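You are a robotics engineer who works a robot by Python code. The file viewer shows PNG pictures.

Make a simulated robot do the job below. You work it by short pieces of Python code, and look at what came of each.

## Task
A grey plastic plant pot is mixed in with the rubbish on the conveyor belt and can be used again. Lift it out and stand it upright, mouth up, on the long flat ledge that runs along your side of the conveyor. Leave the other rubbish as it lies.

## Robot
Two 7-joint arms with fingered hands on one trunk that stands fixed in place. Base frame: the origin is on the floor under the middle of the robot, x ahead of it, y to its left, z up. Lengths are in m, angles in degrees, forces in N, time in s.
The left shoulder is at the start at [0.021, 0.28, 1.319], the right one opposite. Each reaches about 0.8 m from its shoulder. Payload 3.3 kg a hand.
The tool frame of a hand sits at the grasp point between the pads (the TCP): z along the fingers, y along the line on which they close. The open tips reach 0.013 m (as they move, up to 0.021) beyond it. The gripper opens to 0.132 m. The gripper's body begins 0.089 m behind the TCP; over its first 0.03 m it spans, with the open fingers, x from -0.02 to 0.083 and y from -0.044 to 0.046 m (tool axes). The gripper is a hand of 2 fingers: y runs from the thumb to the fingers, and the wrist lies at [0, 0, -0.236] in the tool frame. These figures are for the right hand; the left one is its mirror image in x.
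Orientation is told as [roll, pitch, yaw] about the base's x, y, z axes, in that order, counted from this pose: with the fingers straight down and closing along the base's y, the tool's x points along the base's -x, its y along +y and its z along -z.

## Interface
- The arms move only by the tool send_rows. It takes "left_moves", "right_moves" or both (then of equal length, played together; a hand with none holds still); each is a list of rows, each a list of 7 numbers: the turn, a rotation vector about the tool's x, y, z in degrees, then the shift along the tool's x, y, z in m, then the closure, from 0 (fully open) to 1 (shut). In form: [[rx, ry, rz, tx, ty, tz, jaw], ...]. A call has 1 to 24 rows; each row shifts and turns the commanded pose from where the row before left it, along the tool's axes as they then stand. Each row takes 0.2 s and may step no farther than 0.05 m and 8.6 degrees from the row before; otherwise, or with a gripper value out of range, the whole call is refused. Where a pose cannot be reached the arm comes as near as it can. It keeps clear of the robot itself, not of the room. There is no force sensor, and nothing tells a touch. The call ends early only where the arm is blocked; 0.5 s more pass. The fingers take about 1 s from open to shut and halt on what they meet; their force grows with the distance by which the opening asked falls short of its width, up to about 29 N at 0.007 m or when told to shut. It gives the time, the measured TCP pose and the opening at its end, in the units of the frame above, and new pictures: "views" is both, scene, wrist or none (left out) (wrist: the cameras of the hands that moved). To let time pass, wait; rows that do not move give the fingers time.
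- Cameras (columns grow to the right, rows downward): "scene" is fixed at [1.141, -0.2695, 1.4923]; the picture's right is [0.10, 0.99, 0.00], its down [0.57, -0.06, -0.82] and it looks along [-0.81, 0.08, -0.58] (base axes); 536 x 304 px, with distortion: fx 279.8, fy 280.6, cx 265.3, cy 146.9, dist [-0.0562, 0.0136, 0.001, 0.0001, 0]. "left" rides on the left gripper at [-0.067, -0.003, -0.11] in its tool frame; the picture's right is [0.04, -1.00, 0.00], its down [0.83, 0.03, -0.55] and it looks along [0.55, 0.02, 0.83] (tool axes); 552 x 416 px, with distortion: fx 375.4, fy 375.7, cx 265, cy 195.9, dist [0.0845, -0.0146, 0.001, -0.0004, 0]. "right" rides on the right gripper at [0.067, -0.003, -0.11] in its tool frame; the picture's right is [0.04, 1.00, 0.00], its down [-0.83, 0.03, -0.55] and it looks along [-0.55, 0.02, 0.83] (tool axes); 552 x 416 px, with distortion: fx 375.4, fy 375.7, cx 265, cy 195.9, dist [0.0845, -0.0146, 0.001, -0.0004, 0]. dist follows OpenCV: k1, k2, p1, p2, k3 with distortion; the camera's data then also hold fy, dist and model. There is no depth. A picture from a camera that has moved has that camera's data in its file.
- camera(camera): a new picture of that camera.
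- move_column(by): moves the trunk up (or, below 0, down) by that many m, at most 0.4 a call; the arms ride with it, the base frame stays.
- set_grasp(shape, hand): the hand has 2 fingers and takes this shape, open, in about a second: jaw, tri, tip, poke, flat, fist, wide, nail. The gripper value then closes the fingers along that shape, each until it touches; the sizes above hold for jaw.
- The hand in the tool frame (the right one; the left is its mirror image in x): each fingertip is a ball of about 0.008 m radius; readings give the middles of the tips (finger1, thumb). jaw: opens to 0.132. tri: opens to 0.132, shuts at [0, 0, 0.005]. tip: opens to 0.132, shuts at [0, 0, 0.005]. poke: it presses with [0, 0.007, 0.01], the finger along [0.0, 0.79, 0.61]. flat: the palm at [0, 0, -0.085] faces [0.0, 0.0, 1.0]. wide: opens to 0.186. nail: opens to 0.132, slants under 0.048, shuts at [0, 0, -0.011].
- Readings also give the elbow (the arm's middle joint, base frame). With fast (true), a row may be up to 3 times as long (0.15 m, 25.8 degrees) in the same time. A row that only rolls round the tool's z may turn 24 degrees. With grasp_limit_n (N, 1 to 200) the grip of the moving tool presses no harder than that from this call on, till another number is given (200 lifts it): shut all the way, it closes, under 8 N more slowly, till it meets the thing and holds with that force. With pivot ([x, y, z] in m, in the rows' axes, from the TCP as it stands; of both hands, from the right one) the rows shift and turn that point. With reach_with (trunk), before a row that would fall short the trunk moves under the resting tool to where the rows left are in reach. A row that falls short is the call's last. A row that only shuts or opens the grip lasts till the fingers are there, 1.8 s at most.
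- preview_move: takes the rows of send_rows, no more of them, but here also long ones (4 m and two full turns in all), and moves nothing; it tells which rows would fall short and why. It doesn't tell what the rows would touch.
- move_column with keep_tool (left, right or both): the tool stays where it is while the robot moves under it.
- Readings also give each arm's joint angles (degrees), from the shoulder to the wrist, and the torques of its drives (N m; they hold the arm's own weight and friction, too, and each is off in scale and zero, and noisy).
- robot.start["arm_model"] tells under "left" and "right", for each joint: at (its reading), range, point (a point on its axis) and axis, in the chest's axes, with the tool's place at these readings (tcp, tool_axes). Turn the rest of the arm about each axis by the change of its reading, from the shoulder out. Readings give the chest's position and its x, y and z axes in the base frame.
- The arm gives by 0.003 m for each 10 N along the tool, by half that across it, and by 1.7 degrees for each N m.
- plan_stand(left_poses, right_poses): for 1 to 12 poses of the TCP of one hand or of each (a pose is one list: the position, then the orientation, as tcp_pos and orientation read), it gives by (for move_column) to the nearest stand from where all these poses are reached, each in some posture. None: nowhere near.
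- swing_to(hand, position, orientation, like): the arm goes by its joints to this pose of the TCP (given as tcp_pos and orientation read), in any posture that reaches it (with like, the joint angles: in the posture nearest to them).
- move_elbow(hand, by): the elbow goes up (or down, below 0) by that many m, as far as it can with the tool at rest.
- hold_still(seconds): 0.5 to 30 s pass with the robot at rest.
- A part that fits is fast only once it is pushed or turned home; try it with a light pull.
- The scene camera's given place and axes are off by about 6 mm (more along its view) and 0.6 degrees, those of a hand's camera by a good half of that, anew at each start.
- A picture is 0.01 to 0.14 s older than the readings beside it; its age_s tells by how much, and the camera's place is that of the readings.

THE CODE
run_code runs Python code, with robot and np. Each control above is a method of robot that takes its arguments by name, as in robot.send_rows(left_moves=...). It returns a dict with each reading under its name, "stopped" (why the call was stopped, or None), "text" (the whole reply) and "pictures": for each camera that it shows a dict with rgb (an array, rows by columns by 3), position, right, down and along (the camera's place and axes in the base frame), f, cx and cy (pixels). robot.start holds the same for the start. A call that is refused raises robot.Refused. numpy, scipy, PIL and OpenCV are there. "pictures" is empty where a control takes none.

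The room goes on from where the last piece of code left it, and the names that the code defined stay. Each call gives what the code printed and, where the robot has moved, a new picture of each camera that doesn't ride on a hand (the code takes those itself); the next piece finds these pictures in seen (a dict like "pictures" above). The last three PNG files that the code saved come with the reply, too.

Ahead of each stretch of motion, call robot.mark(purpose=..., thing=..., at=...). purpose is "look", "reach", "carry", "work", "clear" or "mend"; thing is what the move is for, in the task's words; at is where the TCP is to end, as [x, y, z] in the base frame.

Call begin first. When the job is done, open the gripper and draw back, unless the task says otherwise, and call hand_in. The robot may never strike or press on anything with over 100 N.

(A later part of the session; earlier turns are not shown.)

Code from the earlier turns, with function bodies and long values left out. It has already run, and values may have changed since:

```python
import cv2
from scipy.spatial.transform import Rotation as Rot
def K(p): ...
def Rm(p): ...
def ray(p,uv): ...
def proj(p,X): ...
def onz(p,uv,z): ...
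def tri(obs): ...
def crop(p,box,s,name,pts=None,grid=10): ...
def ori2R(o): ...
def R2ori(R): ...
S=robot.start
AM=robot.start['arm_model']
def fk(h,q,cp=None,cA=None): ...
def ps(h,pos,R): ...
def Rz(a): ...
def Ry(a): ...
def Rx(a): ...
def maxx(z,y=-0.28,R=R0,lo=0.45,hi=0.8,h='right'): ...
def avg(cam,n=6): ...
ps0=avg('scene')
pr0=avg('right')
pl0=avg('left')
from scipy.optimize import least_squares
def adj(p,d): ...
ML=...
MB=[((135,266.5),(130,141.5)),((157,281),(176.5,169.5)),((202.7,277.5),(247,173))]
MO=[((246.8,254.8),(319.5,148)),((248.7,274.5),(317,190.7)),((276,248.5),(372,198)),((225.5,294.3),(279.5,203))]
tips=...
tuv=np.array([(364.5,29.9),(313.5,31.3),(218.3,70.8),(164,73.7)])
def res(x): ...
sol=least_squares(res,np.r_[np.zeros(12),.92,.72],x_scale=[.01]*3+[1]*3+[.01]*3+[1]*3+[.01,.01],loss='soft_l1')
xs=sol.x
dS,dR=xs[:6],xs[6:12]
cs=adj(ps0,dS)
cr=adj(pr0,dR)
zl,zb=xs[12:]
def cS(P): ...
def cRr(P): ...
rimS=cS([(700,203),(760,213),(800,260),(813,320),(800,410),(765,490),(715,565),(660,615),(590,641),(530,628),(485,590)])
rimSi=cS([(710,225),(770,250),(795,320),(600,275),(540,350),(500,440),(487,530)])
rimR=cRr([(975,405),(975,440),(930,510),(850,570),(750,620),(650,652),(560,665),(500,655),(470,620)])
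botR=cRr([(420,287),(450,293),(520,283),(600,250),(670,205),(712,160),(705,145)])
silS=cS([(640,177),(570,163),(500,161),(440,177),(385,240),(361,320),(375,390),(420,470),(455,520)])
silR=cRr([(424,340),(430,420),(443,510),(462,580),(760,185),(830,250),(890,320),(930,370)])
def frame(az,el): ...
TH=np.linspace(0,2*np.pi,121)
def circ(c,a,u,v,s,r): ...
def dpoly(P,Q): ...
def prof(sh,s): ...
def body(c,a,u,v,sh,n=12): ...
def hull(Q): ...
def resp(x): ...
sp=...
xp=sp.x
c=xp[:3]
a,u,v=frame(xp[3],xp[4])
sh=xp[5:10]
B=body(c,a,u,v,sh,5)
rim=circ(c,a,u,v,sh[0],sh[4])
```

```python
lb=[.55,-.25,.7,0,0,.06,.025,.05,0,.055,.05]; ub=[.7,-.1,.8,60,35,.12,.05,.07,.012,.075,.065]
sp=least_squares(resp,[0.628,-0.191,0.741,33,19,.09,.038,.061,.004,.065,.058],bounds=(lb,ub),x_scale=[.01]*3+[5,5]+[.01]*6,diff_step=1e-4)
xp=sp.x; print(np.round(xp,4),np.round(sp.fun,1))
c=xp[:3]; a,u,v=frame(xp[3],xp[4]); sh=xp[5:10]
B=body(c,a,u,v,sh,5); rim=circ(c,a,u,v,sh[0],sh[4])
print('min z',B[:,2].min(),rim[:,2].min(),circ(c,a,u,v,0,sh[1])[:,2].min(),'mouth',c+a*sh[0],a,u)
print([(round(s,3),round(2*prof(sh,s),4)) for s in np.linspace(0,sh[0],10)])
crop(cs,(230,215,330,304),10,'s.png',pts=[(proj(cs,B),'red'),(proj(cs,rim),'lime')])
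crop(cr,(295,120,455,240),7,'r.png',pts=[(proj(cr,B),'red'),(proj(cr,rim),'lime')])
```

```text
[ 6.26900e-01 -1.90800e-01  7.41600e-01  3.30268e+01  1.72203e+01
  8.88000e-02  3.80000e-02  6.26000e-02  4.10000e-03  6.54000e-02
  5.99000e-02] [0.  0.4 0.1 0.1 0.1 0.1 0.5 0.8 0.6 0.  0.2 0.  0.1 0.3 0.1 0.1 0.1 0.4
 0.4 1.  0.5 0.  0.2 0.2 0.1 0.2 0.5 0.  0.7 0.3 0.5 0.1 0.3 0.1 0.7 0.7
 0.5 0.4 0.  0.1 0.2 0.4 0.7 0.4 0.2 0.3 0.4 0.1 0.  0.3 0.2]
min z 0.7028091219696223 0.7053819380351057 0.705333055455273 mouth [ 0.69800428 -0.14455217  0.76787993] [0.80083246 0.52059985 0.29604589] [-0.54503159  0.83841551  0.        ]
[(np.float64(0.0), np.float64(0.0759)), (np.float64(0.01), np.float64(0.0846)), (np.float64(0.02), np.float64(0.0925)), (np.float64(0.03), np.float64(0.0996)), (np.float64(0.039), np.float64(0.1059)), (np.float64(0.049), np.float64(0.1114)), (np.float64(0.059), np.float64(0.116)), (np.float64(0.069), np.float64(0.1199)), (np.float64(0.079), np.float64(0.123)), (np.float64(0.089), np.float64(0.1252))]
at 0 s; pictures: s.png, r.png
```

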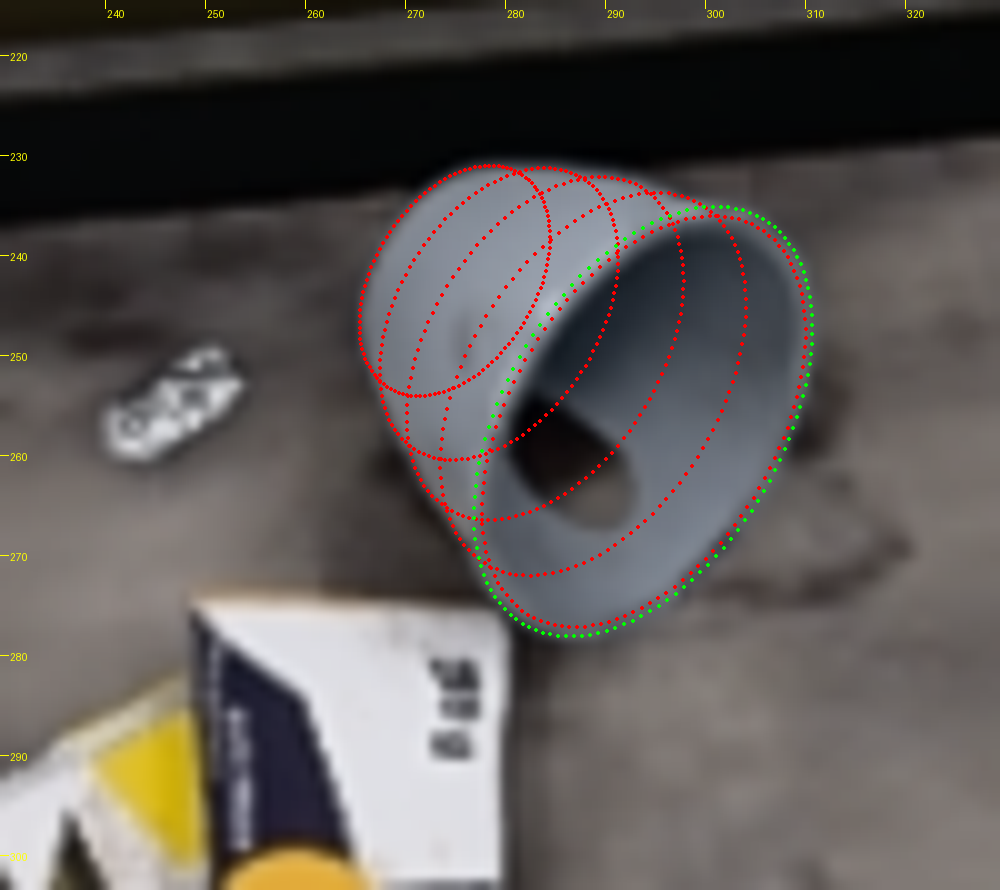

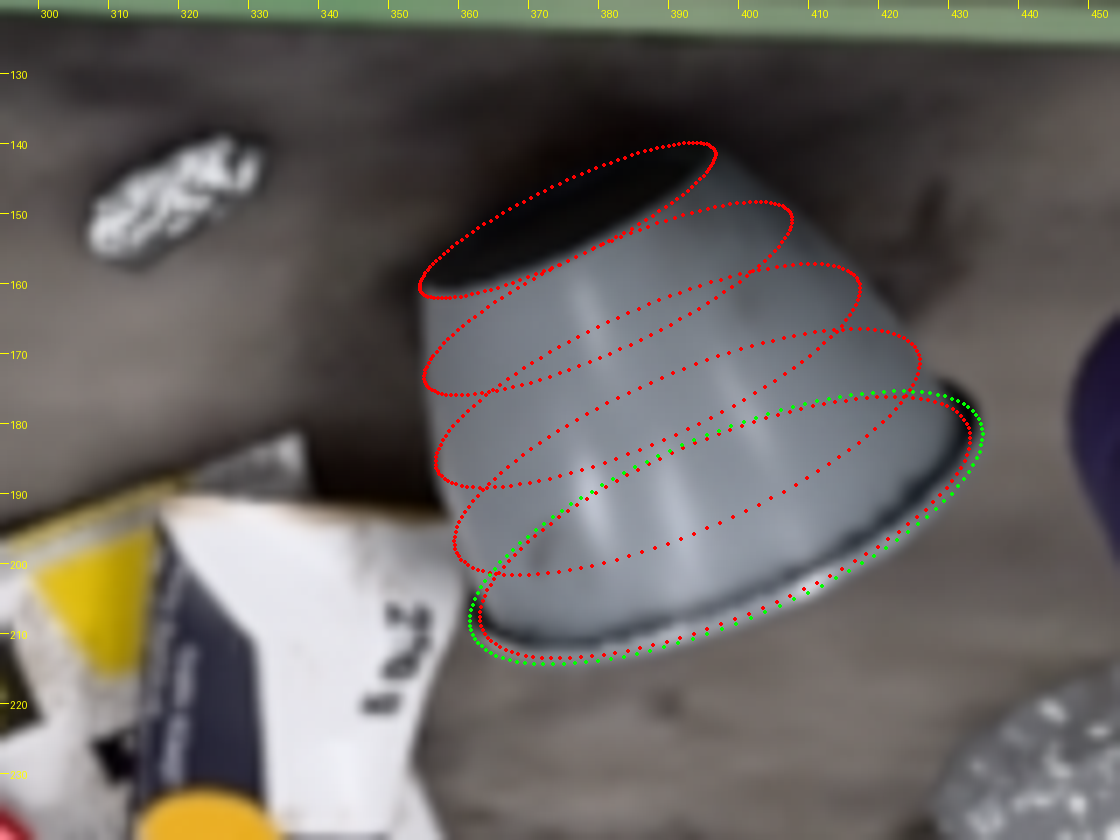

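```python
def ik(h,pos,R,cp,cA,q0,w=1e-3,marg=3,extra=None):
    rg=np.array(AM[h]['range']); lo=rg[:,0]+marg; hi=rg[:,1]-marg
    q0=np.clip(q0,lo+1e-3,hi-1e-3)
    def f(q):
        t,Rt,P,_=fk(h,q,cp,cA)
        e=np.r_[(t-pos)*100,Rot.from_matrix(Rt@R.T).as_rotvec()*20,w*(q-q0)]
        return e if extra is None else np.r_[e,extra(q,P)]
    s=least_squares(f,q0,bounds=(lo,hi),max_nfev=60)
    t,Rt,P,_=fk(h,s.x,cp,cA)
    return s.x,np.linalg.norm(t-pos),np.degrees(Rot.from_matrix(Rt@R.T).magnitude()),P
cp0=np.array(S['chest position']); cA0=np.array(S['chest axes'])
for e in [2,10,20,30,40,60]:
    q=list(S['right_joint angles']); q[3]=e; q[4]=0
    t,R,P,_=fk('right',q); print(e,round(np.linalg.norm(P[5]-P[1]),4),np.round(np.linalg.norm(np.diff(P,axis=0),axis=1),3))
def graspR(theta,phi):
    # theta: slant of the fingers toward the mouth, from square to the pot's axis; phi: roll round the pot's axis
    v2=np.cos(np.radians(phi))*v+np.sin(np.radians(phi))*u
    z=-np.cos(np.radians(theta))*v2+np.sin(np.radians(theta))*a
    x=a-(a@z)*z; x/=np.linalg.norm(x)
    return np.c_[x,np.cross(z,x),z]
for s_ in [0.04,0.05]:
  for th in [-10,-5,0,5,10,15]:
    row=[]
    for phi in [0,10,20,30]:
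        R=graspR(th,phi); P=c+a*s_-0.002*R[:,2]
        row.append((phi,np.round(P-0.236*R[:,2],3).tolist(),ps('right',P,R)))
    print(s_,th,row)
```

```text
2 0.5609 [0.066 0.087 0.206 0.2   0.071 0.055]
10 0.5628 [0.066 0.087 0.206 0.2   0.071 0.055]
20 0.5613 [0.066 0.087 0.206 0.2   0.071 0.055]
30 0.5555 [0.066 0.087 0.206 0.2   0.071 0.055]
40 0.5456 [0.066 0.087 0.206 0.2   0.071 0.055]
60 0.5133 [0.066 0.087 0.206 0.2   0.071 0.055]
0.04 -10 [(0, [0.634, -0.186, 0.99], None), (10, [0.613, -0.152, 0.986], None), (20, [0.594, -0.117, 0.976], None), (30, [0.578, -0.083, 0.96], None)]
0.04 -5 [(0, [0.617, -0.197, 0.986], None), (10, [0.595, -0.162, 0.983], None), (20, [0.576, -0.127, 0.972], None), (30, [0.56, -0.093, 0.956], -0.5)]
0.04 0 [(0, [0.6, -0.208, 0.981], None), (10, [0.578, -0.173, 0.977], -0.4), (20, [0.559, -0.138, 0.967], -0.4), (30, [0.543, -0.103, 0.95], -0.4)]
0.04 5 [(0, [0.583, -0.219, 0.974], -0.4), (10, [0.562, -0.184, 0.97], -0.4), (20, [0.543, -0.149, 0.96], -0.4), (30, [0.527, -0.114, 0.943], -0.4)]
0.04 10 [(0, [0.568, -0.229, 0.965], -0.4), (10, [0.546, -0.195, 0.962], -0.4), (20, [0.527, -0.16, 0.952], -0.4), (30, [0.512, -0.126, 0.935], -0.5)]
0.04 15 [(0, [0.553, -0.239, 0.955], -0.4), (10, [0.532, -0.205, 0.951], -0.4), (20, [0.513, -0.171, 0.942], -0.4), (30, [0.498, -0.138, 0.925], -0.5)]
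0.05 -10 [(0, [0.642, -0.181, 0.993], None), (10, [0.621, -0.146, 0.989], None), (20, [0.602, -0.112, 0.979], None), (30, [0.586, -0.078, 0.963], None)]
0.05 -5 [(0, [0.625, -0.192, 0.989], None), (10, [0.603, -0.157, 0.986], None), (20, [0.584, -0.122, 0.975], None), (30, [0.568, -0.088, 0.959], None)]
0.05 0 [(0, [0.608, -0.203, 0.984], None), (10, [0.586, -0.168, 0.98], None), (20, [0.567, -0.133, 0.97], -0.4), (30, [0.551, -0.098, 0.953], -0.4)]
0.05 5 [(0, [0.591, -0.214, 0.977], None), (10, [0.57, -0.179, 0.973], -0.4), (20, [0.551, -0.144, 0.963], -0.4), (30, [0.535, -0.109, 0.946], -0.4)]
0.05 10 [(0, [0.576, -0.224, 0.968], -0.4), (10, [0.554, -0.189, 0.965], -0.4), (20, [0.535, -0.155, 0.955], -0.4), (30, [0.52, -0.121, 0.938], -0.5)]
0.05 15 [(0, [0.561, -0.234, 0.958], -0.4), (10, [0.54, -0.2, 0.954], -0.4), (20, [0.521, -0.166, 0.945], -0.4), (30, [0.506, -0.133, 0.928], -0.5)]
at 0 s; pictures: scene
```

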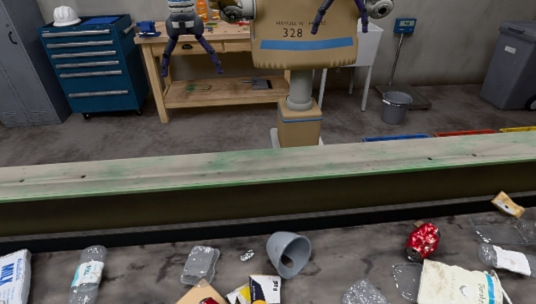

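```python
Rg=graspR(5,10); f=Rg[:,2]; sG=0.048
Pg=c+a*sG+0.003*f
print(Pg,np.round(Rg,3),R2ori(Rg))
cpL=cp0+[0.022,0,-0.3]; cAL=(Ry(2)@cA0.T).T
def fam(pos,R,cp,cA,j3s,q0):
    out=[]
    for j3 in j3s:
        q0=np.array(q0,float); q0[2]=j3
        q,e,er,P=ik('right',pos,R,cp,cA,q0,w=1e-4,extra=lambda q,P:[(q[2]-j3)*0.1])
        print(j3,np.round(q),round(e,4),round(er,1),'elbow',np.round(P[3],3),'j5',np.round(P[4],3)); out.append(q)
    return out
print('grasp'); G=fam(Pg,Rg,cpL,cAL,[-144,-130,-115,-100,-80,-60,-30,0],[100,0,-130,45,-20,50,-100])
Ppre=Pg-0.10*f
print('pre high'); H=fam(Ppre+[0,0,.3],Rg,cp0,cA0,[-144,-130,-115,-100,-80],[100,0,-130,45,-20,50,-100])
qs=np.array(S['right_joint angles'])
for q in H:
    T=np.array([fk('right',qs+(q-qs)*t,cp0,cA0)[0] for t in np.linspace(0,1,11)])
    print(np.round(T,2).tolist())
```

```text
[ 0.66656353 -0.16560995  0.75307127] [[ 0.768  0.494  0.408]
 [ 0.517 -0.854  0.059]
 [ 0.377  0.166 -0.911]] [  10.31560302   22.1420086  -146.03695588]
grasp
-144 [ 102.   -6. -144.   33.  -40.   33. -150.] 0.0 0.0 elbow [ 0.33  -0.233  1.046] j5 [ 0.515 -0.165  1.01 ]
-130 [  97.   -9. -131.   19.  -54.   29. -168.] 0.0011 0.4 elbow [ 0.328 -0.216  1.023] j5 [ 0.52  -0.16   1.016]
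-115 [  99.   -3. -120.   29.  -56.   17. -169.] 0.004 1.6 elbow [ 0.333 -0.242  1.037] j5 [ 0.519 -0.171  1.022]
-100 [  99.    2. -112.   37.  -58.    7. -169.] 0.0077 3.1 elbow [ 0.334 -0.263  1.04 ] j5 [ 0.515 -0.179  1.024]
-80 [  97.    6. -103.   44.  -60.   -3. -169.] 0.0133 5.1 elbow [ 0.335 -0.284  1.036] j5 [ 0.51  -0.187  1.025]
-60 [  94.    9.  -94.   49.  -64.  -13. -169.] 0.0199 7.1 elbow [ 0.335 -0.299  1.027] j5 [ 0.505 -0.193  1.025]
-30 [  89.   12.  -78.   55.  -71.  -28. -169.] 0.0326 10.1 elbow [ 0.334 -0.313  1.005] j5 [ 0.497 -0.2    1.024]
0 [  80.   12.  -58.   60.  -81.  -45. -169.] 0.0503 12.6 elbow [ 0.33  -0.315  0.973] j5 [ 0.492 -0.209  1.024]
pre high
-144 [ 117.   -2. -144.   49.  -41.   35. -145.] 0.0 0.0 elbow [ 0.291 -0.255  1.428] j5 [ 0.471 -0.173  1.398]
-130 [ 112.   -1. -130.   41.  -57.   29. -160.] 0.0 0.0 elbow [ 0.298 -0.253  1.409] j5 [ 0.479 -0.168  1.406]
-115 [ 109.    0. -117.   36.  -66.   20. -169.] 0.0016 0.7 elbow [ 0.302 -0.256  1.398] j5 [ 0.482 -0.172  1.413]
-100 [ 107.    5. -107.   43.  -68.   10. -169.] 0.0054 2.3 elbow [ 0.303 -0.277  1.397] j5 [ 0.478 -0.182  1.414]
-80 [ 104.    9.  -95.   49.  -73.   -4. -169.] 0.0113 4.6 elbow [ 0.305 -0.298  1.385] j5 [ 0.473 -0.193  1.414]
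[[0.4, -0.4, 1.22], [0.38, -0.51, 1.23], [0.34, -0.59, 1.19], [0.32, -0.59, 1.11], [0.34, -0.54, 1.02], [0.38, -0.44, 0.97], [0.42, -0.33, 0.94], [0.46, -0.24, 0.95], [0.5, -0.19, 0.98], [0.56, -0.17, 1.03], [0.63, -0.17, 1.14]]
[[0.4, -0.4, 1.22], [0.38, -0.51, 1.24], [0.34, -0.59, 1.2], [0.32, -0.61, 1.12], [0.33, -0.56, 1.03], [0.37, -0.47, 0.97], [0.42, -0.37, 0.94], [0.46, -0.27, 0.95], [0.51, -0.21, 0.97], [0.56, -0.18, 1.03], [0.63, -0.17, 1.14]]
[[0.4, -0.4, 1.22], [0.38, -0.51, 1.24], [0.34, -0.59, 1.2], [0.32, -0.62, 1.13], [0.33, -0.58, 1.04], [0.37, -0.5, 0.98], [0.42, -0.4, 0.95], [0.47, -0.3, 0.95], [0.51, -0.23, 0.98], [0.57, -0.19, 1.04], [0.62, -0.17, 1.14]]
[[0.4, -0.4, 1.22], [0.38, -0.51, 1.24], [0.34, -0.59, 1.21], [0.32, -0.62, 1.14], [0.33, -0.59, 1.06], [0.37, -0.52, 0.99], [0.43, -0.42, 0.96], [0.48, -0.32, 0.96], [0.52, -0.25, 0.99], [0.57, -0.2, 1.05], [0.62, -0.17, 1.14]]
[[0.4, -0.4, 1.22], [0.38, -0.51, 1.25], [0.35, -0.59, 1.22], [0.32, -0.62, 1.15], [0.33, -0.6, 1.07], [0.37, -0.54, 1.01], [0.43, -0.45, 0.98], [0.48, -0.35, 0.98], [0.53, -0.27, 1.01], [0.57, -0.21, 1.06], [0.61, -0.17, 1.14]]
at 0 s; pictures: none, as the robot has not moved
```

```python
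RG=np.array(AM['right']['range'])
def chest(by):
    dx=np.interp(-by,[-.2,0,.1,.2,.3,.4],[0,0,.003,.011,.022,.037])
    return cp0+[dx,0,by],(Ry(dx*90)@cA0.T).T
def best(pos,R,by,q0):
    cp,cA=chest(by)
    ex=lambda q,P: 0.002*np.maximum(0,35-np.minimum(q-RG[:,0],RG[:,1]-q))
    q,e,er,P=ik('right',np.array(pos),R,cp,cA,np.array(q0,float),w=1e-5,marg=1,extra=ex)
    return q,e,er,P,np.min(np.minimum(q-RG[:,0],RG[:,1]-q))
for by in [-0.25,-0.3,-0.35]:
  for th,phi in [(0,10),(5,0),(5,10),(10,0),(10,10),(15,0),(15,5),(10,20)]:
    R=graspR(th,phi); Pp=c+a*sG+0.003*R[:,2]
    q,e,er,P,m=best(Pp,R,by,[100,0,-135,45,-30,40,-140])
    print(by,th,phi,np.round(q),round(e,4),round(er,1),round(m),np.round(P[3:6,2],3),np.round(P[5],3))
def placeR(psi,th): 
    z=Rz(psi)@np.array([np.cos(np.radians(th)),0,np.sin(np.radians(th))]); x=np.array([0,0,1.])-z[2]*z; x/=np.linalg.norm(x)
    return np.c_[x,np.cross(z,x),z]
for by in [-0.3,-0.15,0.0]:
  for y in [-0.1,-0.3,-0.45,-0.6,-0.7]:
    for psi in [30,0,-30,-45]:
        q,e,er,P,m=best([0.42,y,0.953],placeR(psi,8),by,[100,20,-135,90,-30,-50,-130])
        if e<0.002 and er<0.7: print('P',by,y,psi,np.round(q),round(m),np.round(P[3],2),np.round(P[5],2))
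```

```text
-0.25 0 10 [  91.  -11. -146.   18.  -42.   35. -154.] 0.0096 3.4 1 [1.042 1.012 0.972] [ 0.565 -0.176  0.972]
-0.25 5 0 [  90.   -6. -146.   16.  -30.   45. -152.] 0.0056 1.9 1 [1.035 1.006 0.97 ] [ 0.579 -0.216  0.97 ]
-0.25 5 10 [  90.  -10. -146.   17.  -39.   35. -154.] 0.0013 0.5 1 [1.038 1.008 0.968] [ 0.567 -0.181  0.968]
-0.25 10 0 [  93.   -1. -142.   27.  -27.   36. -151.] 0.0 0.0 5 [1.051 1.004 0.963] [ 0.576 -0.224  0.963]
-0.25 10 10 [  95.   -0. -131.   36.  -39.   17. -158.] 0.0 0.0 14 [1.066 1.013 0.96 ] [ 0.555 -0.19   0.96 ]
-0.25 15 0 [  95.    7. -131.   41.  -28.   23. -157.] 0.0 0.0 15 [1.064 1.003 0.953] [ 0.561 -0.234  0.953]
-0.25 15 5 [  96.    7. -129.   46.  -32.   14. -157.] 0.0 0.0 15 [1.07  1.005 0.952] [ 0.551 -0.217  0.952]
-0.25 10 20 [  94.   -3. -127.   40.  -46.    2. -158.] 0.0 0.0 14 [1.065 1.008 0.95 ] [ 0.536 -0.156  0.95 ]
-0.3 0 10 [  98.  -11. -146.   20.  -47.   40. -156.] 0.0059 2.3 1 [1.024 1.009 0.972] [ 0.572 -0.174  0.972]
-0.3 5 0 [  97.   -6. -146.   18.  -35.   49. -153.] 0.0015 0.6 1 [1.018 1.004 0.971] [ 0.588 -0.215  0.971]
-0.3 5 10 [ 102.   -6. -142.   31.  -43.   32. -153.] 0.0 0.0 5 [1.043 1.011 0.968] [ 0.57  -0.18   0.968]
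-0.3 10 0 [ 101.    3. -134.   36.  -36.   33. -156.] 0.0 0.0 13 [1.045 1.009 0.963] [ 0.576 -0.224  0.963]
-0.3 10 10 [ 103.    3. -128.   45.  -44.   16. -157.] 0.0 0.0 15 [1.056 1.013 0.96 ] [ 0.555 -0.19   0.96 ]
-0.3 15 0 [ 103.   10. -128.   49.  -33.   22. -156.] 0.0 0.0 16 [1.053 1.003 0.953] [ 0.561 -0.234  0.953]
-0.3 15 5 [ 103.   10. -127.   53.  -36.   14. -156.] 0.0 0.0 16 [1.058 1.005 0.952] [ 0.551 -0.217  0.952]
-0.3 10 20 [ 103.    0. -125.   49.  -51.    2. -155.] 0.0 0.0 17 [1.054 1.008 0.95 ] [ 0.536 -0.156  0.95 ]
-0.35 0 10 [ 106.  -11. -146.   23.  -51.   44. -157.] 0.0038 1.5 1 [1.007 1.006 0.973] [ 0.577 -0.172  0.973]
-0.35 5 0 [ 107.   -3. -146.   30.  -35.   49. -149.] 0.0 0.0 1 [1.017 1.004 0.972] [ 0.591 -0.214  0.972]
-0.35 5 10 [ 109.   -4. -137.   36.  -49.   32. -155.] 0.0 0.0 10 [1.03  1.012 0.968] [ 0.57  -0.18   0.968]
-0.35 10 0 [ 109.    5. -132.   43.  -41.   33. -156.] 0.0 0.0 15 [1.033 1.008 0.963] [ 0.576 -0.224  0.963]
-0.35 10 10 [ 111.    5. -127.   50.  -48.   17. -156.] 0.0 0.0 16 [1.041 1.012 0.96 ] [ 0.555 -0.19   0.96 ]
-0.35 15 0 [ 110.   12. -127.   55.  -38.   23. -155.] 0.0 0.0 17 [1.038 1.002 0.953] [ 0.561 -0.234  0.953]
-0.35 15 5 [ 111.   12. -125.   58.  -41.   15. -154.] 0.0 0.0 18 [1.042 1.004 0.952] [ 0.551 -0.217  0.952]
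-0.35 10 20 [ 111.    1. -125.   54.  -54.    5. -153.] 0.0 0.0 19 [1.041 1.006 0.95 ] [ 0.536 -0.156  0.95 ]
P -0.3 -0.6 30 [ -37.   86.   -1.   57.   74.   49. -140.] 10 [ 0.05 -0.57  0.98] [ 0.22 -0.72  0.92]
P -0.3 -0.6 -45 [ 109.   84. -117.  131.  -76. -103.  -95.] 8 [ 0.1  -0.57  1.02] [ 0.25 -0.43  0.92]
P -0.3 -0.7 0 [  51.  101.  -99.   75.   62.   15. -158.] 14 [ 0.02 -0.57  1.03] [ 0.19 -0.7   0.92]
P -0.15 -0.6 30 [  16.   56.  -27.   24.   51.   85. -163.] 9 [ 0.1  -0.52  1.01] [ 0.22 -0.72  0.92]
P -0.15 -0.6 -45 [  83.   63. -130.  106.  -62. -114.  -74.] 1 [ 0.18 -0.53  1.13] [ 0.25 -0.43  0.92]
P 0.0 -0.6 -45 [  56.   35. -136.   62.  -56. -101.  -54.] 11 [ 0.22 -0.43  1.16] [ 0.25 -0.43  0.92]
P 0.0 -0.7 -45 [  33.   44. -124.   32.   56.  -63. -148.] 23 [ 0.13 -0.47  1.12] [ 0.25 -0.53  0.92]
at 0 s; pictures: none, as the robot has not moved
```

```python
g=ps0['rgb'].astype(float)
print('scene col 330'); 
for vv in range(170,236): print(vv,g[vv,325:335].mean(0).round().astype(int).tolist(),end='; ')
g=pr0['rgb'].astype(float)
print('\nright col 180')
for vv in range(295,355): print(vv,g[vv,175:185].mean(0).round().astype(int).tolist(),end='; ')
print()
FL=np.diag([-1.,-1,1])
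for by in [-0.2,-0.15,-0.1,-0.05,0.0]:
  for y in [-0.25,-0.35,-0.45]:
    for psi in [20,0]:
        q,e,er,P,m=best([0.412,y,0.953],placeR(psi,8)@FL,by,[0,40,-60,110,0,0,-40])
        print('P',by,y,psi,np.round(q),round(e,4),round(m),np.round(P[3],2),np.round(P[5],2))
```

```text
scene col 330
170 [140, 146, 131]; 171 [151, 155, 140]; 172 [154, 160, 143]; 173 [140, 155, 131]; 174 [138, 164, 134]; 175 [94, 124, 91]; 176 [51, 80, 47]; 177 [49, 71, 44]; 178 [28, 38, 20]; 179 [18, 19, 8]; 180 [22, 18, 10]; 181 [24, 20, 10]; 182 [25, 21, 11]; 183 [26, 22, 10]; 184 [26, 23, 10]; 185 [27, 23, 11]; 186 [28, 24, 11]; 187 [29, 25, 12]; 188 [30, 26, 14]; 189 [32, 27, 14]; 190 [32, 28, 14]; 191 [33, 28, 14]; 192 [33, 29, 14]; 193 [33, 30, 14]; 194 [34, 30, 15]; 195 [34, 30, 14]; 196 [33, 29, 14]; 197 [32, 28, 13]; 198 [31, 26, 12]; 199 [30, 26, 11]; 200 [30, 25, 12]; 201 [30, 26, 12]; 202 [31, 26, 13]; 203 [30, 26, 12]; 204 [30, 26, 13]; 205 [29, 25, 11]; 206 [27, 23, 10]; 207 [25, 21, 8]; 208 [23, 19, 7]; 209 [19, 16, 6]; 210 [28, 25, 19]; 211 [58, 55, 52]; 212 [63, 61, 60]; 213 [65, 62, 62]; 214 [67, 64, 62]; 215 [46, 43, 40]; 216 [18, 17, 14]; 217 [5, 5, 4]; 218 [5, 6, 6]; 219 [5, 6, 6]; 220 [5, 6, 6]; 221 [5, 6, 6]; 222 [5, 6, 6]; 223 [4, 6, 6]; 224 [4, 6, 6]; 225 [4, 6, 5]; 226 [4, 5, 4]; 227 [7, 6, 5]; 228 [35, 32, 31]; 229 [76, 71, 69]; 230 [78, 72, 70]; 231 [79, 72, 70]; 232 [82, 76, 73]; 233 [91, 85, 82]; 234 [98, 92, 89]; 235 [106, 100, 97]; 
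right col 180
295 [94, 90, 86]; 296 [92, 86, 83]; 297 [90, 84, 81]; 298 [89, 83, 81]; 299 [80, 74, 74]; 300 [51, 47, 48]; 301 [55, 54, 57]; 302 [76, 76, 80]; 303 [82, 83, 88]; 304 [86, 87, 92]; 305 [88, 89, 94]; 306 [87, 88, 93]; 307 [84, 86, 90]; 308 [83, 84, 89]; 309 [82, 82, 87]; 310 [81, 82, 87]; 311 [82, 82, 87]; 312 [83, 84, 89]; 313 [85, 86, 91]; 314 [87, 89, 93]; 315 [89, 90, 95]; 316 [90, 91, 96]; 317 [91, 91, 96]; 318 [91, 90, 96]; 319 [90, 89, 94]; 320 [89, 88, 92]; 321 [88, 87, 91]; 322 [84, 83, 85]; 323 [74, 73, 73]; 324 [92, 91, 88]; 325 [119, 117, 114]; 326 [127, 125, 122]; 327 [127, 126, 122]; 328 [127, 124, 121]; 329 [125, 123, 119]; 330 [124, 121, 118]; 331 [122, 120, 116]; 332 [120, 118, 115]; 333 [119, 118, 114]; 334 [118, 116, 112]; 335 [116, 115, 111]; 336 [115, 113, 110]; 337 [113, 112, 108]; 338 [112, 111, 107]; 339 [111, 110, 106]; 340 [109, 108, 104]; 341 [107, 106, 103]; 342 [105, 104, 101]; 343 [105, 104, 101]; 344 [105, 106, 101]; 345 [94, 102, 93]; 346 [52, 76, 57]; 347 [16, 58, 31]; 348 [6, 61, 28]; 349 [4, 64, 29]; 350 [3, 64, 29]; 351 [3, 65, 30]; 352 [3, 66, 30]; 353 [3, 67, 31]; 354 [3, 67, 30]; 
P -0.2 -0.25 20 [-17.  52. -29. 137.  32.  -7. -64.] 0.0 7 [-0.01 -0.5   0.93] [ 0.19 -0.33  0.92]
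P -0.2 -0.25 0 [-18.  22. -34. 139.  41. -12. -99.] 0.0 5 [-0.04 -0.38  0.85] [ 0.18 -0.25  0.92]
P -0.2 -0.35 20 [-30.  76. -24. 128.  50.   6. -41.] 0.0 16 [ 0.01 -0.56  1.04] [ 0.19 -0.43  0.92]
P -0.2 -0.35 0 [-29.  38. -11. 138.  32. -11. -72.] 0.0 6 [-0.06 -0.46  0.9 ] [ 0.18 -0.35  0.92]
P -0.2 -0.45 20 [-38.  44.  31. 113.  -8.  24. -38.] 0.0 28 [-0.07 -0.49  0.95] [ 0.19 -0.53  0.92]
P -0.2 -0.45 0 [-44.  67.  -6. 127.  52.  -4. -44.] 0.0 17 [-0.03 -0.55  1.02] [ 0.18 -0.45  0.92]
P -0.15 -0.25 20 [-14.  51. -38. 126.  37.   2. -63.] 0.0 18 [-0.   -0.5   0.97] [ 0.19 -0.33  0.92]
P -0.15 -0.25 0 [-14.  28. -43. 128.  50.  -4. -90.] 0.0 16 [-0.02 -0.4   0.91] [ 0.18 -0.25  0.92]
P -0.15 -0.35 20 [-27.  63. -23. 118.  39.  13. -43.] 0.0 26 [-0.01 -0.54  1.03] [ 0.19 -0.43  0.92]
P -0.15 -0.35 0 [-23.  46. -29. 127.  48.  -3. -68.] 0.0 17 [-0.03 -0.48  0.96] [ 0.18 -0.35  0.92]
P -0.15 -0.45 20 [-33.  73. -19. 101.  51.  24. -22.] 0.0 33 [-0.   -0.56  1.08] [ 0.19 -0.53  0.92]
P -0.15 -0.45 0 [-33.  60. -17. 117.  50.   3. -45.] 0.0 27 [-0.03 -0.53  1.03] [ 0.18 -0.45  0.92]
P -0.1 -0.25 20 [-10.  48. -47. 114.  41.   9. -60.] 0.0 30 [ 0.01 -0.48  1.01] [ 0.19 -0.33  0.92]
P -0.1 -0.25 0 [-14.  27. -43. 116.  50.   4. -83.] 0.0 28 [-0.03 -0.39  0.95] [ 0.18 -0.25  0.92]
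P -0.1 -0.35 20 [-24.  54. -23. 107.  32.  21. -46.] 0.0 37 [-0.03 -0.51  1.04] [ 0.19 -0.43  0.92]
P -0.1 -0.35 0 [-22.  39. -28. 115.  44.   6. -65.] 0.0 29 [-0.04 -0.45  0.99] [ 0.18 -0.35  0.92]
P -0.1 -0.45 20 [-26.  60. -18.  92.  38.  33. -28.] 0.0 40 [-0.02 -0.53  1.07] [ 0.19 -0.53  0.92]
P -0.1 -0.45 0 [-29.  48. -14. 106.  40.  12. -47.] 0.0 37 [-0.05 -0.49  1.03] [ 0.18 -0.45  0.92]
P -0.05 -0.25 20 [-13.  39. -39. 102.  33.  19. -61.] 0.0 42 [-0.01 -0.45  1.03] [ 0.19 -0.33  0.92]
P -0.05 -0.25 0 [-18.  18. -33. 104.  39.  14. -80.] 0.0 40 [-0.05 -0.36  0.99] [ 0.18 -0.25  0.92]
P -0.05 -0.35 20 [-18.  47. -28.  95.  32.  29. -46.] 0.0 48 [-0.02 -0.49  1.06] [ 0.19 -0.43  0.92]
P -0.05 -0.35 0 [-21.  32. -26. 103.  40.  15. -63.] 0.0 41 [-0.05 -0.42  1.02] [ 0.18 -0.35  0.92]
P -0.05 -0.45 20 [-18.  52. -22.  79.  35.  41. -30.] 0.0 48 [-0.01 -0.5   1.08] [ 0.19 -0.53  0.92]
P -0.05 -0.45 0 [-23.  42. -19.  93.  41.  20. -46.] 0.0 43 [-0.04 -0.47  1.05] [ 0.18 -0.45  0.92]
P 0.0 -0.25 20 [-11.  33. -40.  88.  33.  28. -58.] 0.0 51 [-0.01 -0.42  1.06] [ 0.19 -0.33  0.92]
P 0.0 -0.25 0 [-15.  16. -36.  89.  42.  23. -72.] 0.0 39 [-0.03 -0.34  1.04] [ 0.18 -0.25  0.92]
P 0.0 -0.35 20 [-13.  40. -32.  80.  33.  37. -45.] 0.0 51 [-0.01 -0.46  1.09] [ 0.19 -0.43  0.92]
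P 0.0 -0.35 0 [-17.  27. -28.  88.  41.  24. -59.] 0.0 43 [-0.03 -0.4   1.06] [ 0.18 -0.35  0.92]
P 0.0 -0.45 20 [-10.  43. -25.  63.  33.  51. -32.] 0.0 51 [ 0.01 -0.47  1.1 ] [ 0.19 -0.53  0.92]
P 0.0 -0.45 0 [-17.  35. -21.  78.  39.  30. -44.] 0.0 45 [-0.03 -0.44  1.08] [ 0.18 -0.45  0.92]
at 0 s; pictures: none, as the robot has not moved
```

```python
xn=onz(cs,[(330,228.2)],zb)[0,0]; xf=onz(cr,[(180,300.3)],zb)[0,0]; xc=(xn+xf)/2; print(xn,xf,xc)
for vs,vr in [(215.3,323.5),(210.3,346)]:
    for z in np.arange(.70,.86,.02):
        print(vs,round(z,2),round(onz(cs,[(330,vs)],z)[0,0],3),round(2*xc-onz(cr,[(180,vr)],z)[0,0],3))
print(np.round(onz(cs,[(330,178)],.885),3),np.round(onz(cs,[(330,178)],.895),3))
```

```text
0.5679099832587113 1.0601876372223114 0.8140488102405113
215.3 0.7 0.507 0.473
215.3 0.72 0.523 0.499
215.3 0.74 0.54 0.525
215.3 0.76 0.556 0.551
215.3 0.78 0.572 0.577
215.3 0.8 0.588 0.603
215.3 0.82 0.604 0.629
215.3 0.84 0.62 0.655
215.3 0.86 0.636 0.68
210.3 0.7 0.484 0.382
210.3 0.72 0.501 0.411
210.3 0.74 0.518 0.44
210.3 0.76 0.535 0.468
210.3 0.78 0.551 0.497
210.3 0.8 0.568 0.526
210.3 0.82 0.585 0.555
210.3 0.84 0.601 0.583
210.3 0.86 0.618 0.612
[[ 0.509 -0.001  0.885]] [[ 0.519 -0.005  0.895]]
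at 0 s; pictures: none, as the robot has not moved
```

```python
from scipy.spatial.transform import Slerp
TH_=10
Rg=graspR(TH_,2)@FL; f=Rg[:,2]; sG=0.05
Pg=c+a*sG+0.003*f
print(Pg,np.round(Rg,3),R2ori(Rg))
BY=-0.32
Phi=np.array([0.605,-0.19,1.26])
qhi,e,er,P,m=best(Phi,Rg,0,[120,0,-135,50,-30,35,25]); print('hi',np.round(qhi),e,m,np.round(P[3],3))
def simpath(poses,q,bys):
    for (p,R),by in zip(poses,bys):
        cp,cA=chest(by)
        ex=lambda q_,P: 0.002*np.maximum(0,20-np.minimum(q_-RG[:,0],RG[:,1]-q_))
        q,e,er,P=ik('right',np.array(p),R,cp,cA,q,w=2e-3,marg=1,extra=ex)
        print(np.round(p,3),by,np.round(q),round(e,4),round(er,1),np.round(P[3],2),np.round(P[4],2),np.round(P[5],2))
    return q
q=simpath([(Phi+[0,0,BY],Rg),(Pg+[-.015,-.005,.13],Rg),(Pg+[0,0,.06],Rg),(Pg,Rg),(Pg+[0,0,.06],Rg),(Pg+[-.04,-.015,.15],Rg)],qhi,[BY]*6)
P1=Pg+[-.04,-.015,.15+.24]; Rp=placeR(5,TH_)@FL; Pp=np.array([0.413,-0.30,0.975])
sl=Slerp([0,1],Rot.from_matrix([Rg,Rp]))
q=simpath([(P1+(Pp-P1)*t,sl(t).as_matrix()) for t in np.linspace(0,1,11)],q,[BY+.24]*11)
T=np.array([fk('right',qs+(qhi-qs)*t,cp0,cA0)[0] for t in np.linspace(0,1,11)]); print(np.round(T,2).tolist())
def rows_to(p0,R0_,poses,jaw):
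    rows=[]; p=np.array(p0,float); R=R0_
    for i,(p1_,R1) in enumerate(poses):
        rv=np.degrees(Rot.from_matrix(R.T@R1).as_rotvec()); t=R.T@(np.array(p1_)-p)
        j=jaw[i] if np.ndim(jaw) else jaw
        rows.append([float(x) for x in (*rv,*t,j)]); p=np.array(p1_); R=R1
    return rows
print(robot.preview_move(right_moves=rows_to(S['right_tcp_pos'],ori2R(S['right_orientation']),[(Phi,Rg)],0))['text'])
```

```text
[ 0.66814868 -0.16408348  0.75373116] [[-0.742 -0.536  0.402]
 [-0.49   0.844  0.22 ]
 [-0.457 -0.033 -0.889]] [ -2.14819841 -27.21375408  33.41727083]
hi [ 125.    7. -128.   43.  -60.   43.   15.] 3.2770577012508345e-06 19.0104747613005 [ 0.272 -0.291  1.469]
[ 0.605 -0.19   0.94 ] -0.32 [ 130.   14. -121.   58.  -62.   34.   20.] 0.0 0.0 [ 0.28 -0.33  1.16] [ 0.46 -0.23  1.19] [ 0.51 -0.24  1.15]
[ 0.653 -0.169  0.884] -0.32 [ 119.    3. -131.   39.  -52.   41.   20.] 0.0 0.0 [ 0.31 -0.27  1.11] [ 0.5  -0.2   1.13] [ 0.56 -0.22  1.09]
[ 0.668 -0.164  0.814] -0.32 [ 110.    2. -130.   35.  -47.   36.   20.] 0.0 0.0 [ 0.33 -0.27  1.07] [ 0.52 -0.2   1.07] [ 0.57 -0.22  1.02]
[ 0.668 -0.164  0.754] -0.32 [ 104.    3. -128.   38.  -44.   29.   20.] 0.0 0.0 [ 0.34 -0.28  1.04] [ 0.52 -0.21  1.01] [ 0.57 -0.22  0.96]
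[ 0.668 -0.164  0.814] -0.32 [ 110.    2. -130.   35.  -48.   36.   19.] 0.0 0.0 [ 0.33 -0.27  1.07] [ 0.52 -0.2   1.07] [ 0.57 -0.22  1.02]
[ 0.628 -0.179  0.904] -0.32 [ 125.   10. -124.   52.  -57.   34.   20.] 0.0 0.0 [ 0.3  -0.31  1.14] [ 0.48 -0.22  1.16] [ 0.53 -0.23  1.11]
[ 0.628 -0.179  1.144] -0.08000000000000002 [ 120.    3. -133.   38.  -53.   44.   19.] 0.0 0.0 [ 0.29 -0.28  1.36] [ 0.48 -0.21  1.39] [ 0.53 -0.23  1.35]
[ 0.607 -0.191  1.127] -0.08000000000000002 [ 124.   21. -124.   73.  -46.   18.   31.] 0.0 0.0 [ 0.27 -0.36  1.38] [ 0.43 -0.25  1.37] [ 0.49 -0.25  1.32]
[ 0.585 -0.203  1.11 ] -0.08000000000000002 [ 124.   32. -123.   93.  -41.    1.   36.] 0.0 0.0 [ 0.25 -0.41  1.37] [ 0.39 -0.28  1.34] [ 0.44 -0.26  1.29]
[ 0.564 -0.215  1.093] -0.08000000000000002 [ 123.   40. -124.  108.  -36.  -16.   38.] 0.0 0.0 [ 0.23 -0.45  1.35] [ 0.36 -0.3   1.3 ] [ 0.4  -0.28  1.25]
[ 0.542 -0.227  1.076] -0.08000000000000002 [ 119.   47. -127.  119.  -28.  -32.   35.] 0.0 0.0 [ 0.22 -0.48  1.33] [ 0.33 -0.33  1.26] [ 0.35 -0.29  1.21]
[ 0.521 -0.24   1.059] -0.08000000000000002 [ 111.   55. -129.  127.  -11.  -46.   19.] 0.0 0.0 [ 0.2  -0.51  1.29] [ 0.3  -0.35  1.2 ] [ 0.32 -0.3   1.16]
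[ 0.499 -0.252  1.042] -0.08000000000000002 [  92.   61. -129.  130.   29.  -52.  -18.] 0.0 0.0 [ 0.18 -0.53  1.23] [ 0.25 -0.37  1.12] [ 0.28 -0.3   1.12]
[ 0.478 -0.264  1.026] -0.08000000000000002 [  70.   59. -126.  130.   66.  -43.  -50.] 0.0 0.0 [ 0.18 -0.52  1.16] [ 0.2  -0.36  1.05] [ 0.25 -0.31  1.07]
[ 0.456 -0.276  1.009] -0.08000000000000002 [  53.   56. -120.  126.   81.  -30.  -61.] 0.0 0.0 [ 0.16 -0.51  1.12] [ 0.16 -0.34  1.  ] [ 0.22 -0.32  1.03]
[ 0.435 -0.288  0.992] -0.08000000000000002 [  33.   54. -105.  120.   83.  -16.  -63.] 0.0 0.0 [ 0.12 -0.5   1.07] [ 0.14 -0.34  0.96] [ 0.2  -0.32  0.98]
[ 0.413 -0.3    0.975] -0.08000000000000002 [ 16.  50. -90. 110.  83.  -2. -59.] 0.0 0.0 [ 0.08 -0.49  1.04] [ 0.11 -0.33  0.92] [ 0.18 -0.32  0.93]
[[0.4, -0.4, 1.22], [0.38, -0.51, 1.25], [0.34, -0.58, 1.22], [0.33, -0.59, 1.16], [0.35, -0.56, 1.09], [0.4, -0.48, 1.04], [0.45, -0.38, 1.03], [0.49, -0.29, 1.05], [0.53, -0.22, 1.09], [0.57, -0.19, 1.16], [0.6, -0.19, 1.26]]
right hand would fall short: row 1 (row 1: joint 2, 5 at its end (1 is at the shoulder); short by 0.256 m and 37.0 degrees; another posture of the arm reaches the last pose; with reach_with the robot looks for a place from which the rows are in reach)
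right fingertips at the last pose, as now bent (base frame): [[0.566, -0.126, 1.255], [0.645, -0.25, 1.26]]
at 0 s; pictures: scene
```

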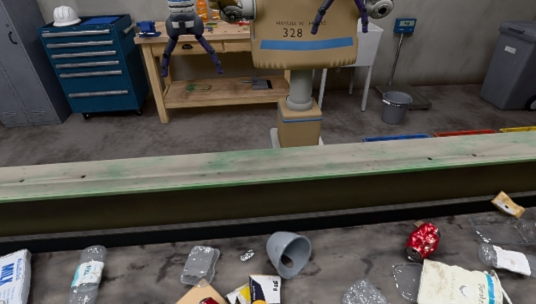

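```python
POT='grey plastic plant pot'
def fl(x): return [float(t) for t in x]
robot.mark(purpose='reach',thing=POT,at=fl(Pg))
try:
    r=robot.swing_to(hand='right',position=fl(Phi),orientation=fl(R2ori(Rg)),like=fl(qhi))
    print(r['text'])
except robot.Refused as e: print('refused',e)
```

```text
time: 5.8
left_tcp_pos: [0.3468, 0.0233, 1.3006]
left_orientation: [0.1, 0.1, 0.1]
left_grip_width: 0.1317
left_shape: jaw
left_fingertips: [[0.0, 0.0741, 0.0054], [0.0001, -0.0748, 0.0052]]
left_joint angles: [154.5, -14.5, -126.1, 72.0, -56.1, 74.6, -90.9]
left_joint torques: [8.1, 7.33, -0.67, -4.8, 0.09, -0.05, -0.19]
left_elbow: [0.1579, 0.1863, 1.5569]
right_tcp_pos: [0.6057, -0.1895, 1.2596]
right_orientation: [-2.2, -27.4, 33.3]
right_grip_width: 0.132
right_shape: jaw
right_fingertips: [[-0.0002, 0.0738, 0.0046], [-0.0001, -0.0738, 0.0055]]
right_joint angles: [125.4, 8.0, -125.2, 45.7, -61.6, 40.0, 15.5]
right_joint torques: [15.54, 1.02, 2.0, -3.03, 0.59, -0.26, 0.07]
right_elbow: [0.2672, -0.2988, 1.472]
trunk travel left (down, up): [-0.6, 0.161]
chest position: [0.0061, -0.0009, 1.3177]
chest axes: [[1.0, 0.0, -0.0088], [0.0, 1.0, 0.001], [0.0088, -0.001, 1.0]]
at 6 s; pictures: scene
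```

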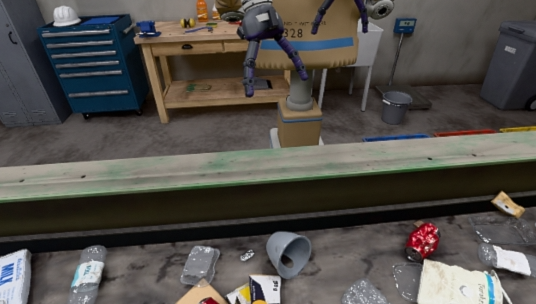

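```python
pr1=avg('right',3); r1=r
robot.mark(purpose='reach',thing=POT,at=fl(Pg))
r=robot.move_column(by=BY); print(r['text'])
pr2=avg('right',4); ps2=avg('scene',4)
cr2=adj(pr2,dR); cs2=adj(ps2,dS)
B=body(c,a,u,v,sh,3); rim=circ(c,a,u,v,sh[0],sh[4])
crop(cr2,(0,0,552,416),2,'r.png',pts=[(proj(cr2,B),'red'),(proj(cr2,rim),'lime')],grid=50)
crop(cs2,(130,0,430,304),4,'s.png',grid=20)
```

```text
time: 10.2
left_tcp_pos: [0.3468, 0.0245, 0.9819]
left_orientation: [0.1, 0.1, 0.1]
left_grip_width: 0.1317
left_shape: jaw
left_fingertips: [[0.0, 0.0741, 0.0054], [0.0001, -0.0748, 0.0052]]
left_joint angles: [166.3, -10.6, -126.5, 82.3, -39.4, 73.3, -74.7]
left_joint torques: [6.94, 6.66, -0.69, -4.71, 0.07, -0.17, -0.2]
left_elbow: [0.1588, 0.2044, 1.2582]
right_tcp_pos: [0.6039, -0.1895, 0.9407]
right_orientation: [-2.3, -27.2, 33.2]
right_grip_width: 0.132
right_shape: jaw
right_fingertips: [[-0.0002, 0.0738, 0.0046], [-0.0001, -0.0738, 0.0055]]
right_joint angles: [128.8, 14.3, -104.2, 51.4, -76.5, 23.2, 9.4]
right_joint torques: [15.23, -0.37, 2.3, -2.31, 0.72, -0.14, 0.01]
right_elbow: [0.2931, -0.3262, 1.1442]
trunk travel left (down, up): [-0.28, 0.481]
chest position: [0.0291, -0.0003, 0.9998]
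chest axes: [[0.9923, 0.0001, -0.1241], [0.0, 1.0, 0.001], [0.1241, -0.0009, 0.9923]]
at 10 s; pictures: scene, r.png, s.png
```

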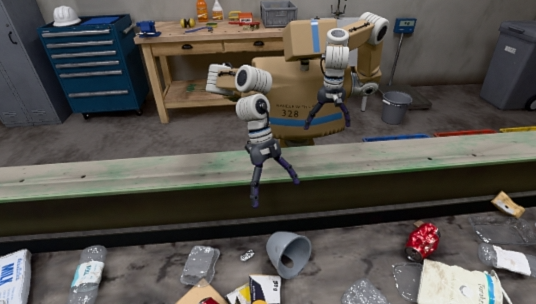

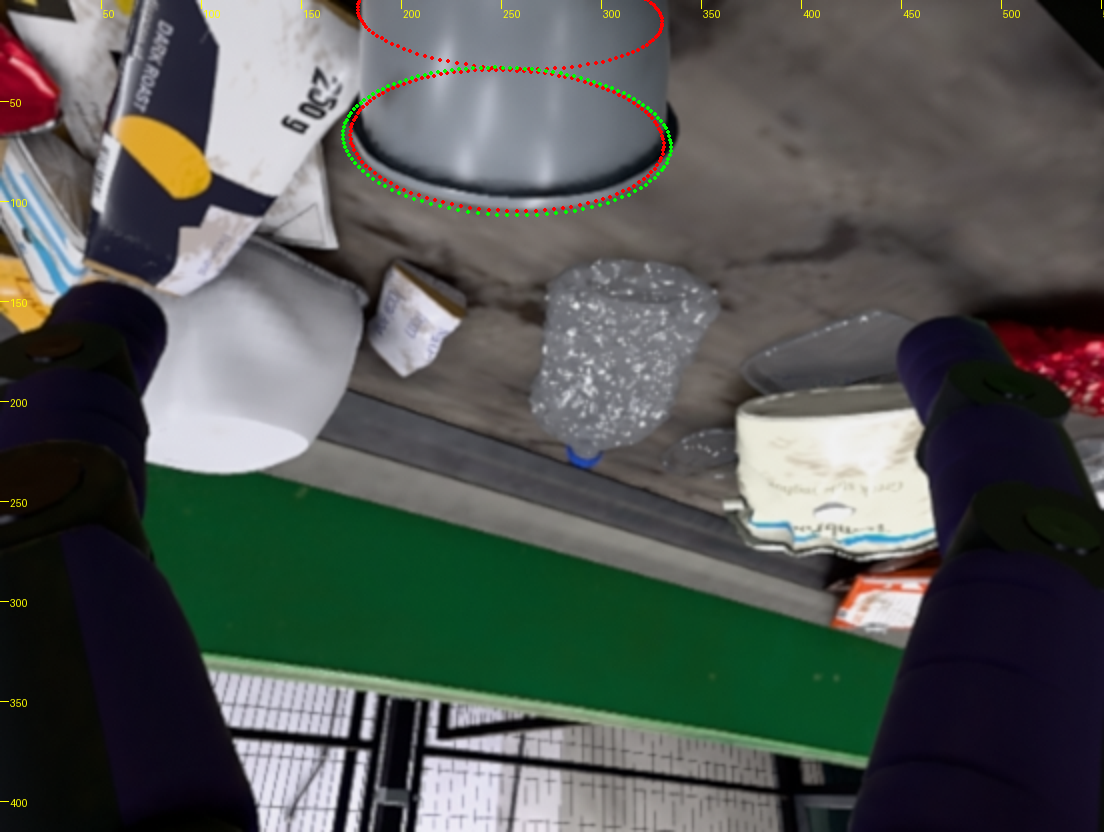

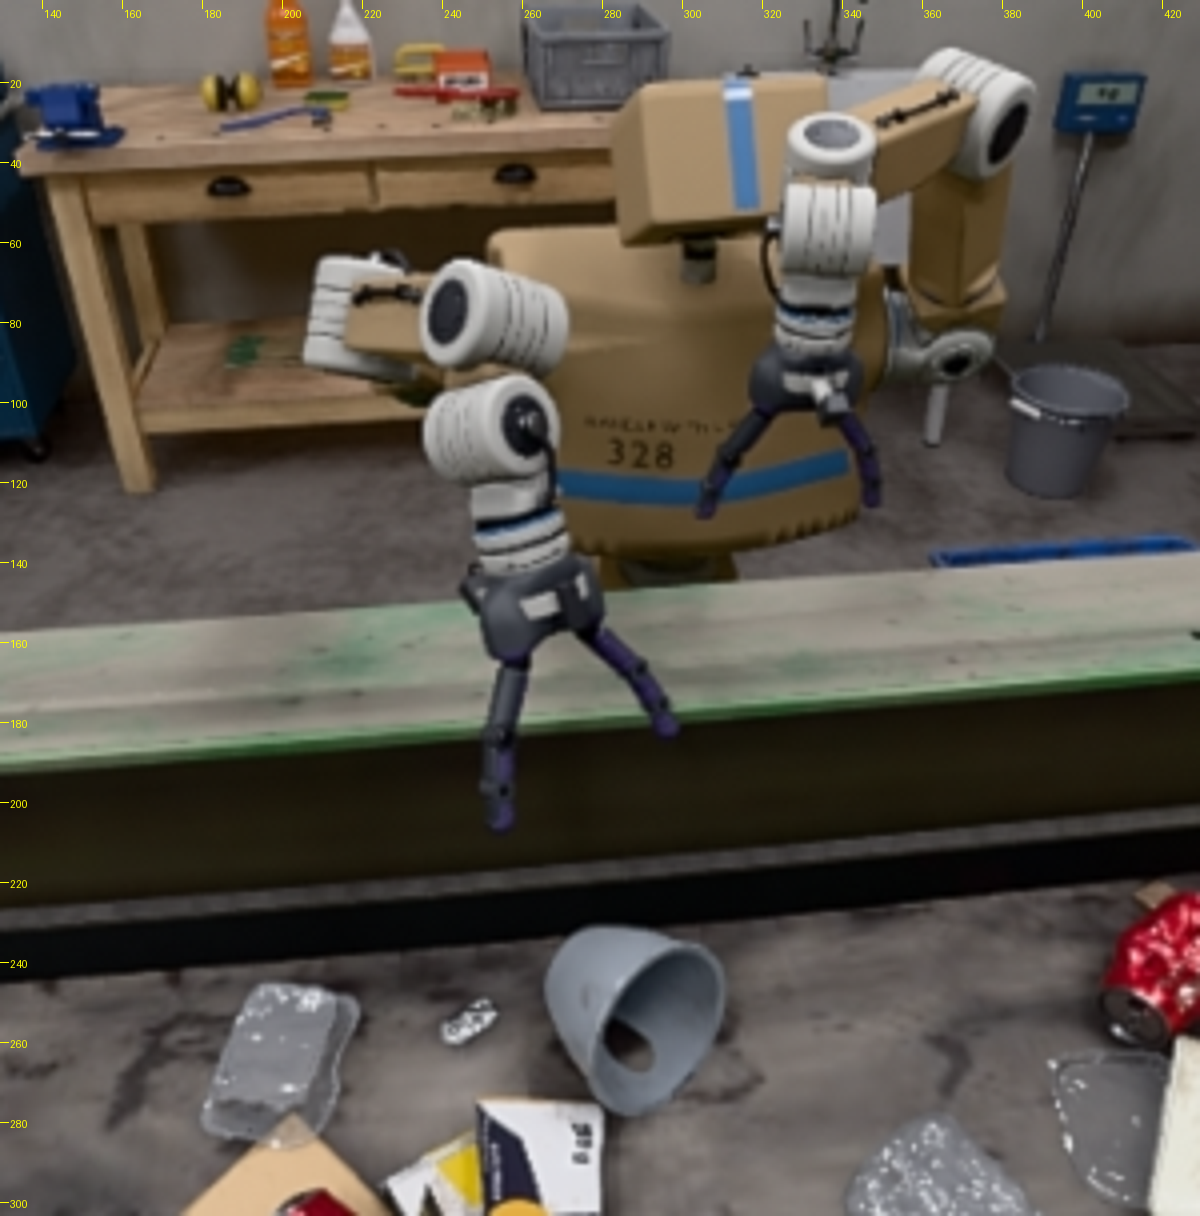

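```python
cr1=adj(pr1,dR)
def line2(obs):
    A=[];b=[]
    for p,uv in obs:
        d=ray(p,uv)[0];o=p['position']; n=np.array([d[2],-d[0]]); n/=np.linalg.norm(n); A.append(n); b.append(n@[o[0],o[2]])
    return np.linalg.lstsq(np.array(A),np.array(b),rcond=None)[0]
for n,uv0,uv2 in [('belt/dark',(180,300.3),(220,209)),('dark/light',(180,323.5),(220,236.5)),('light/green',(180,346),(220,259))]:
    xz=line2([(cr,uv0),(cr2,uv2)]); print(n,np.round(xz,3),'mirror',round(2*xc-xz[0],3))
print('top',onz(cr2,[(220,343.5)],zl))
crop(cr2,(150,0,360,130),6,'r.png',pts=[(proj(cr2,B),'red'),(proj(cr2,rim),'lime')])
crop(cr1,(0,0,552,416),2,'r1.png',pts=[(proj(cr1,B),'red'),(proj(cr1,rim),'lime')],grid=50)
from scipy.interpolate import CubicSpline
def cur(r): return np.array(r['right_tcp_pos']),ori2R(r['right_orientation'])
p_,R_=cur(r)
W=[p_,[0.622,-0.182,0.930],[0.642,-0.174,0.910],[0.657,-0.168,0.882],Pg+[-.003,-.001,.096],Pg+[0,0,.068],Pg+[0,0,.042],Pg+[0,0,.02],Pg+[0,0,.006],Pg]
rows=rows_to(p_,R_,[(w,Rg) for w in W[1:]],0)
print(robot.preview_move(right_moves=rows)['text'])
```

```text
belt/dark [1.077 0.693] mirror 0.551
dark/light [1.121 0.726] mirror 0.507
light/green [1.177 0.748] mirror 0.451
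top [[1.1982918  0.11605003 0.9031575 ]]
every row is in reach
right fingertips at the last pose, as now bent (base frame): [[0.631, -0.1, 0.746], [0.711, -0.225, 0.751]]
at 10 s; pictures: scene, r.png, r1.png
```

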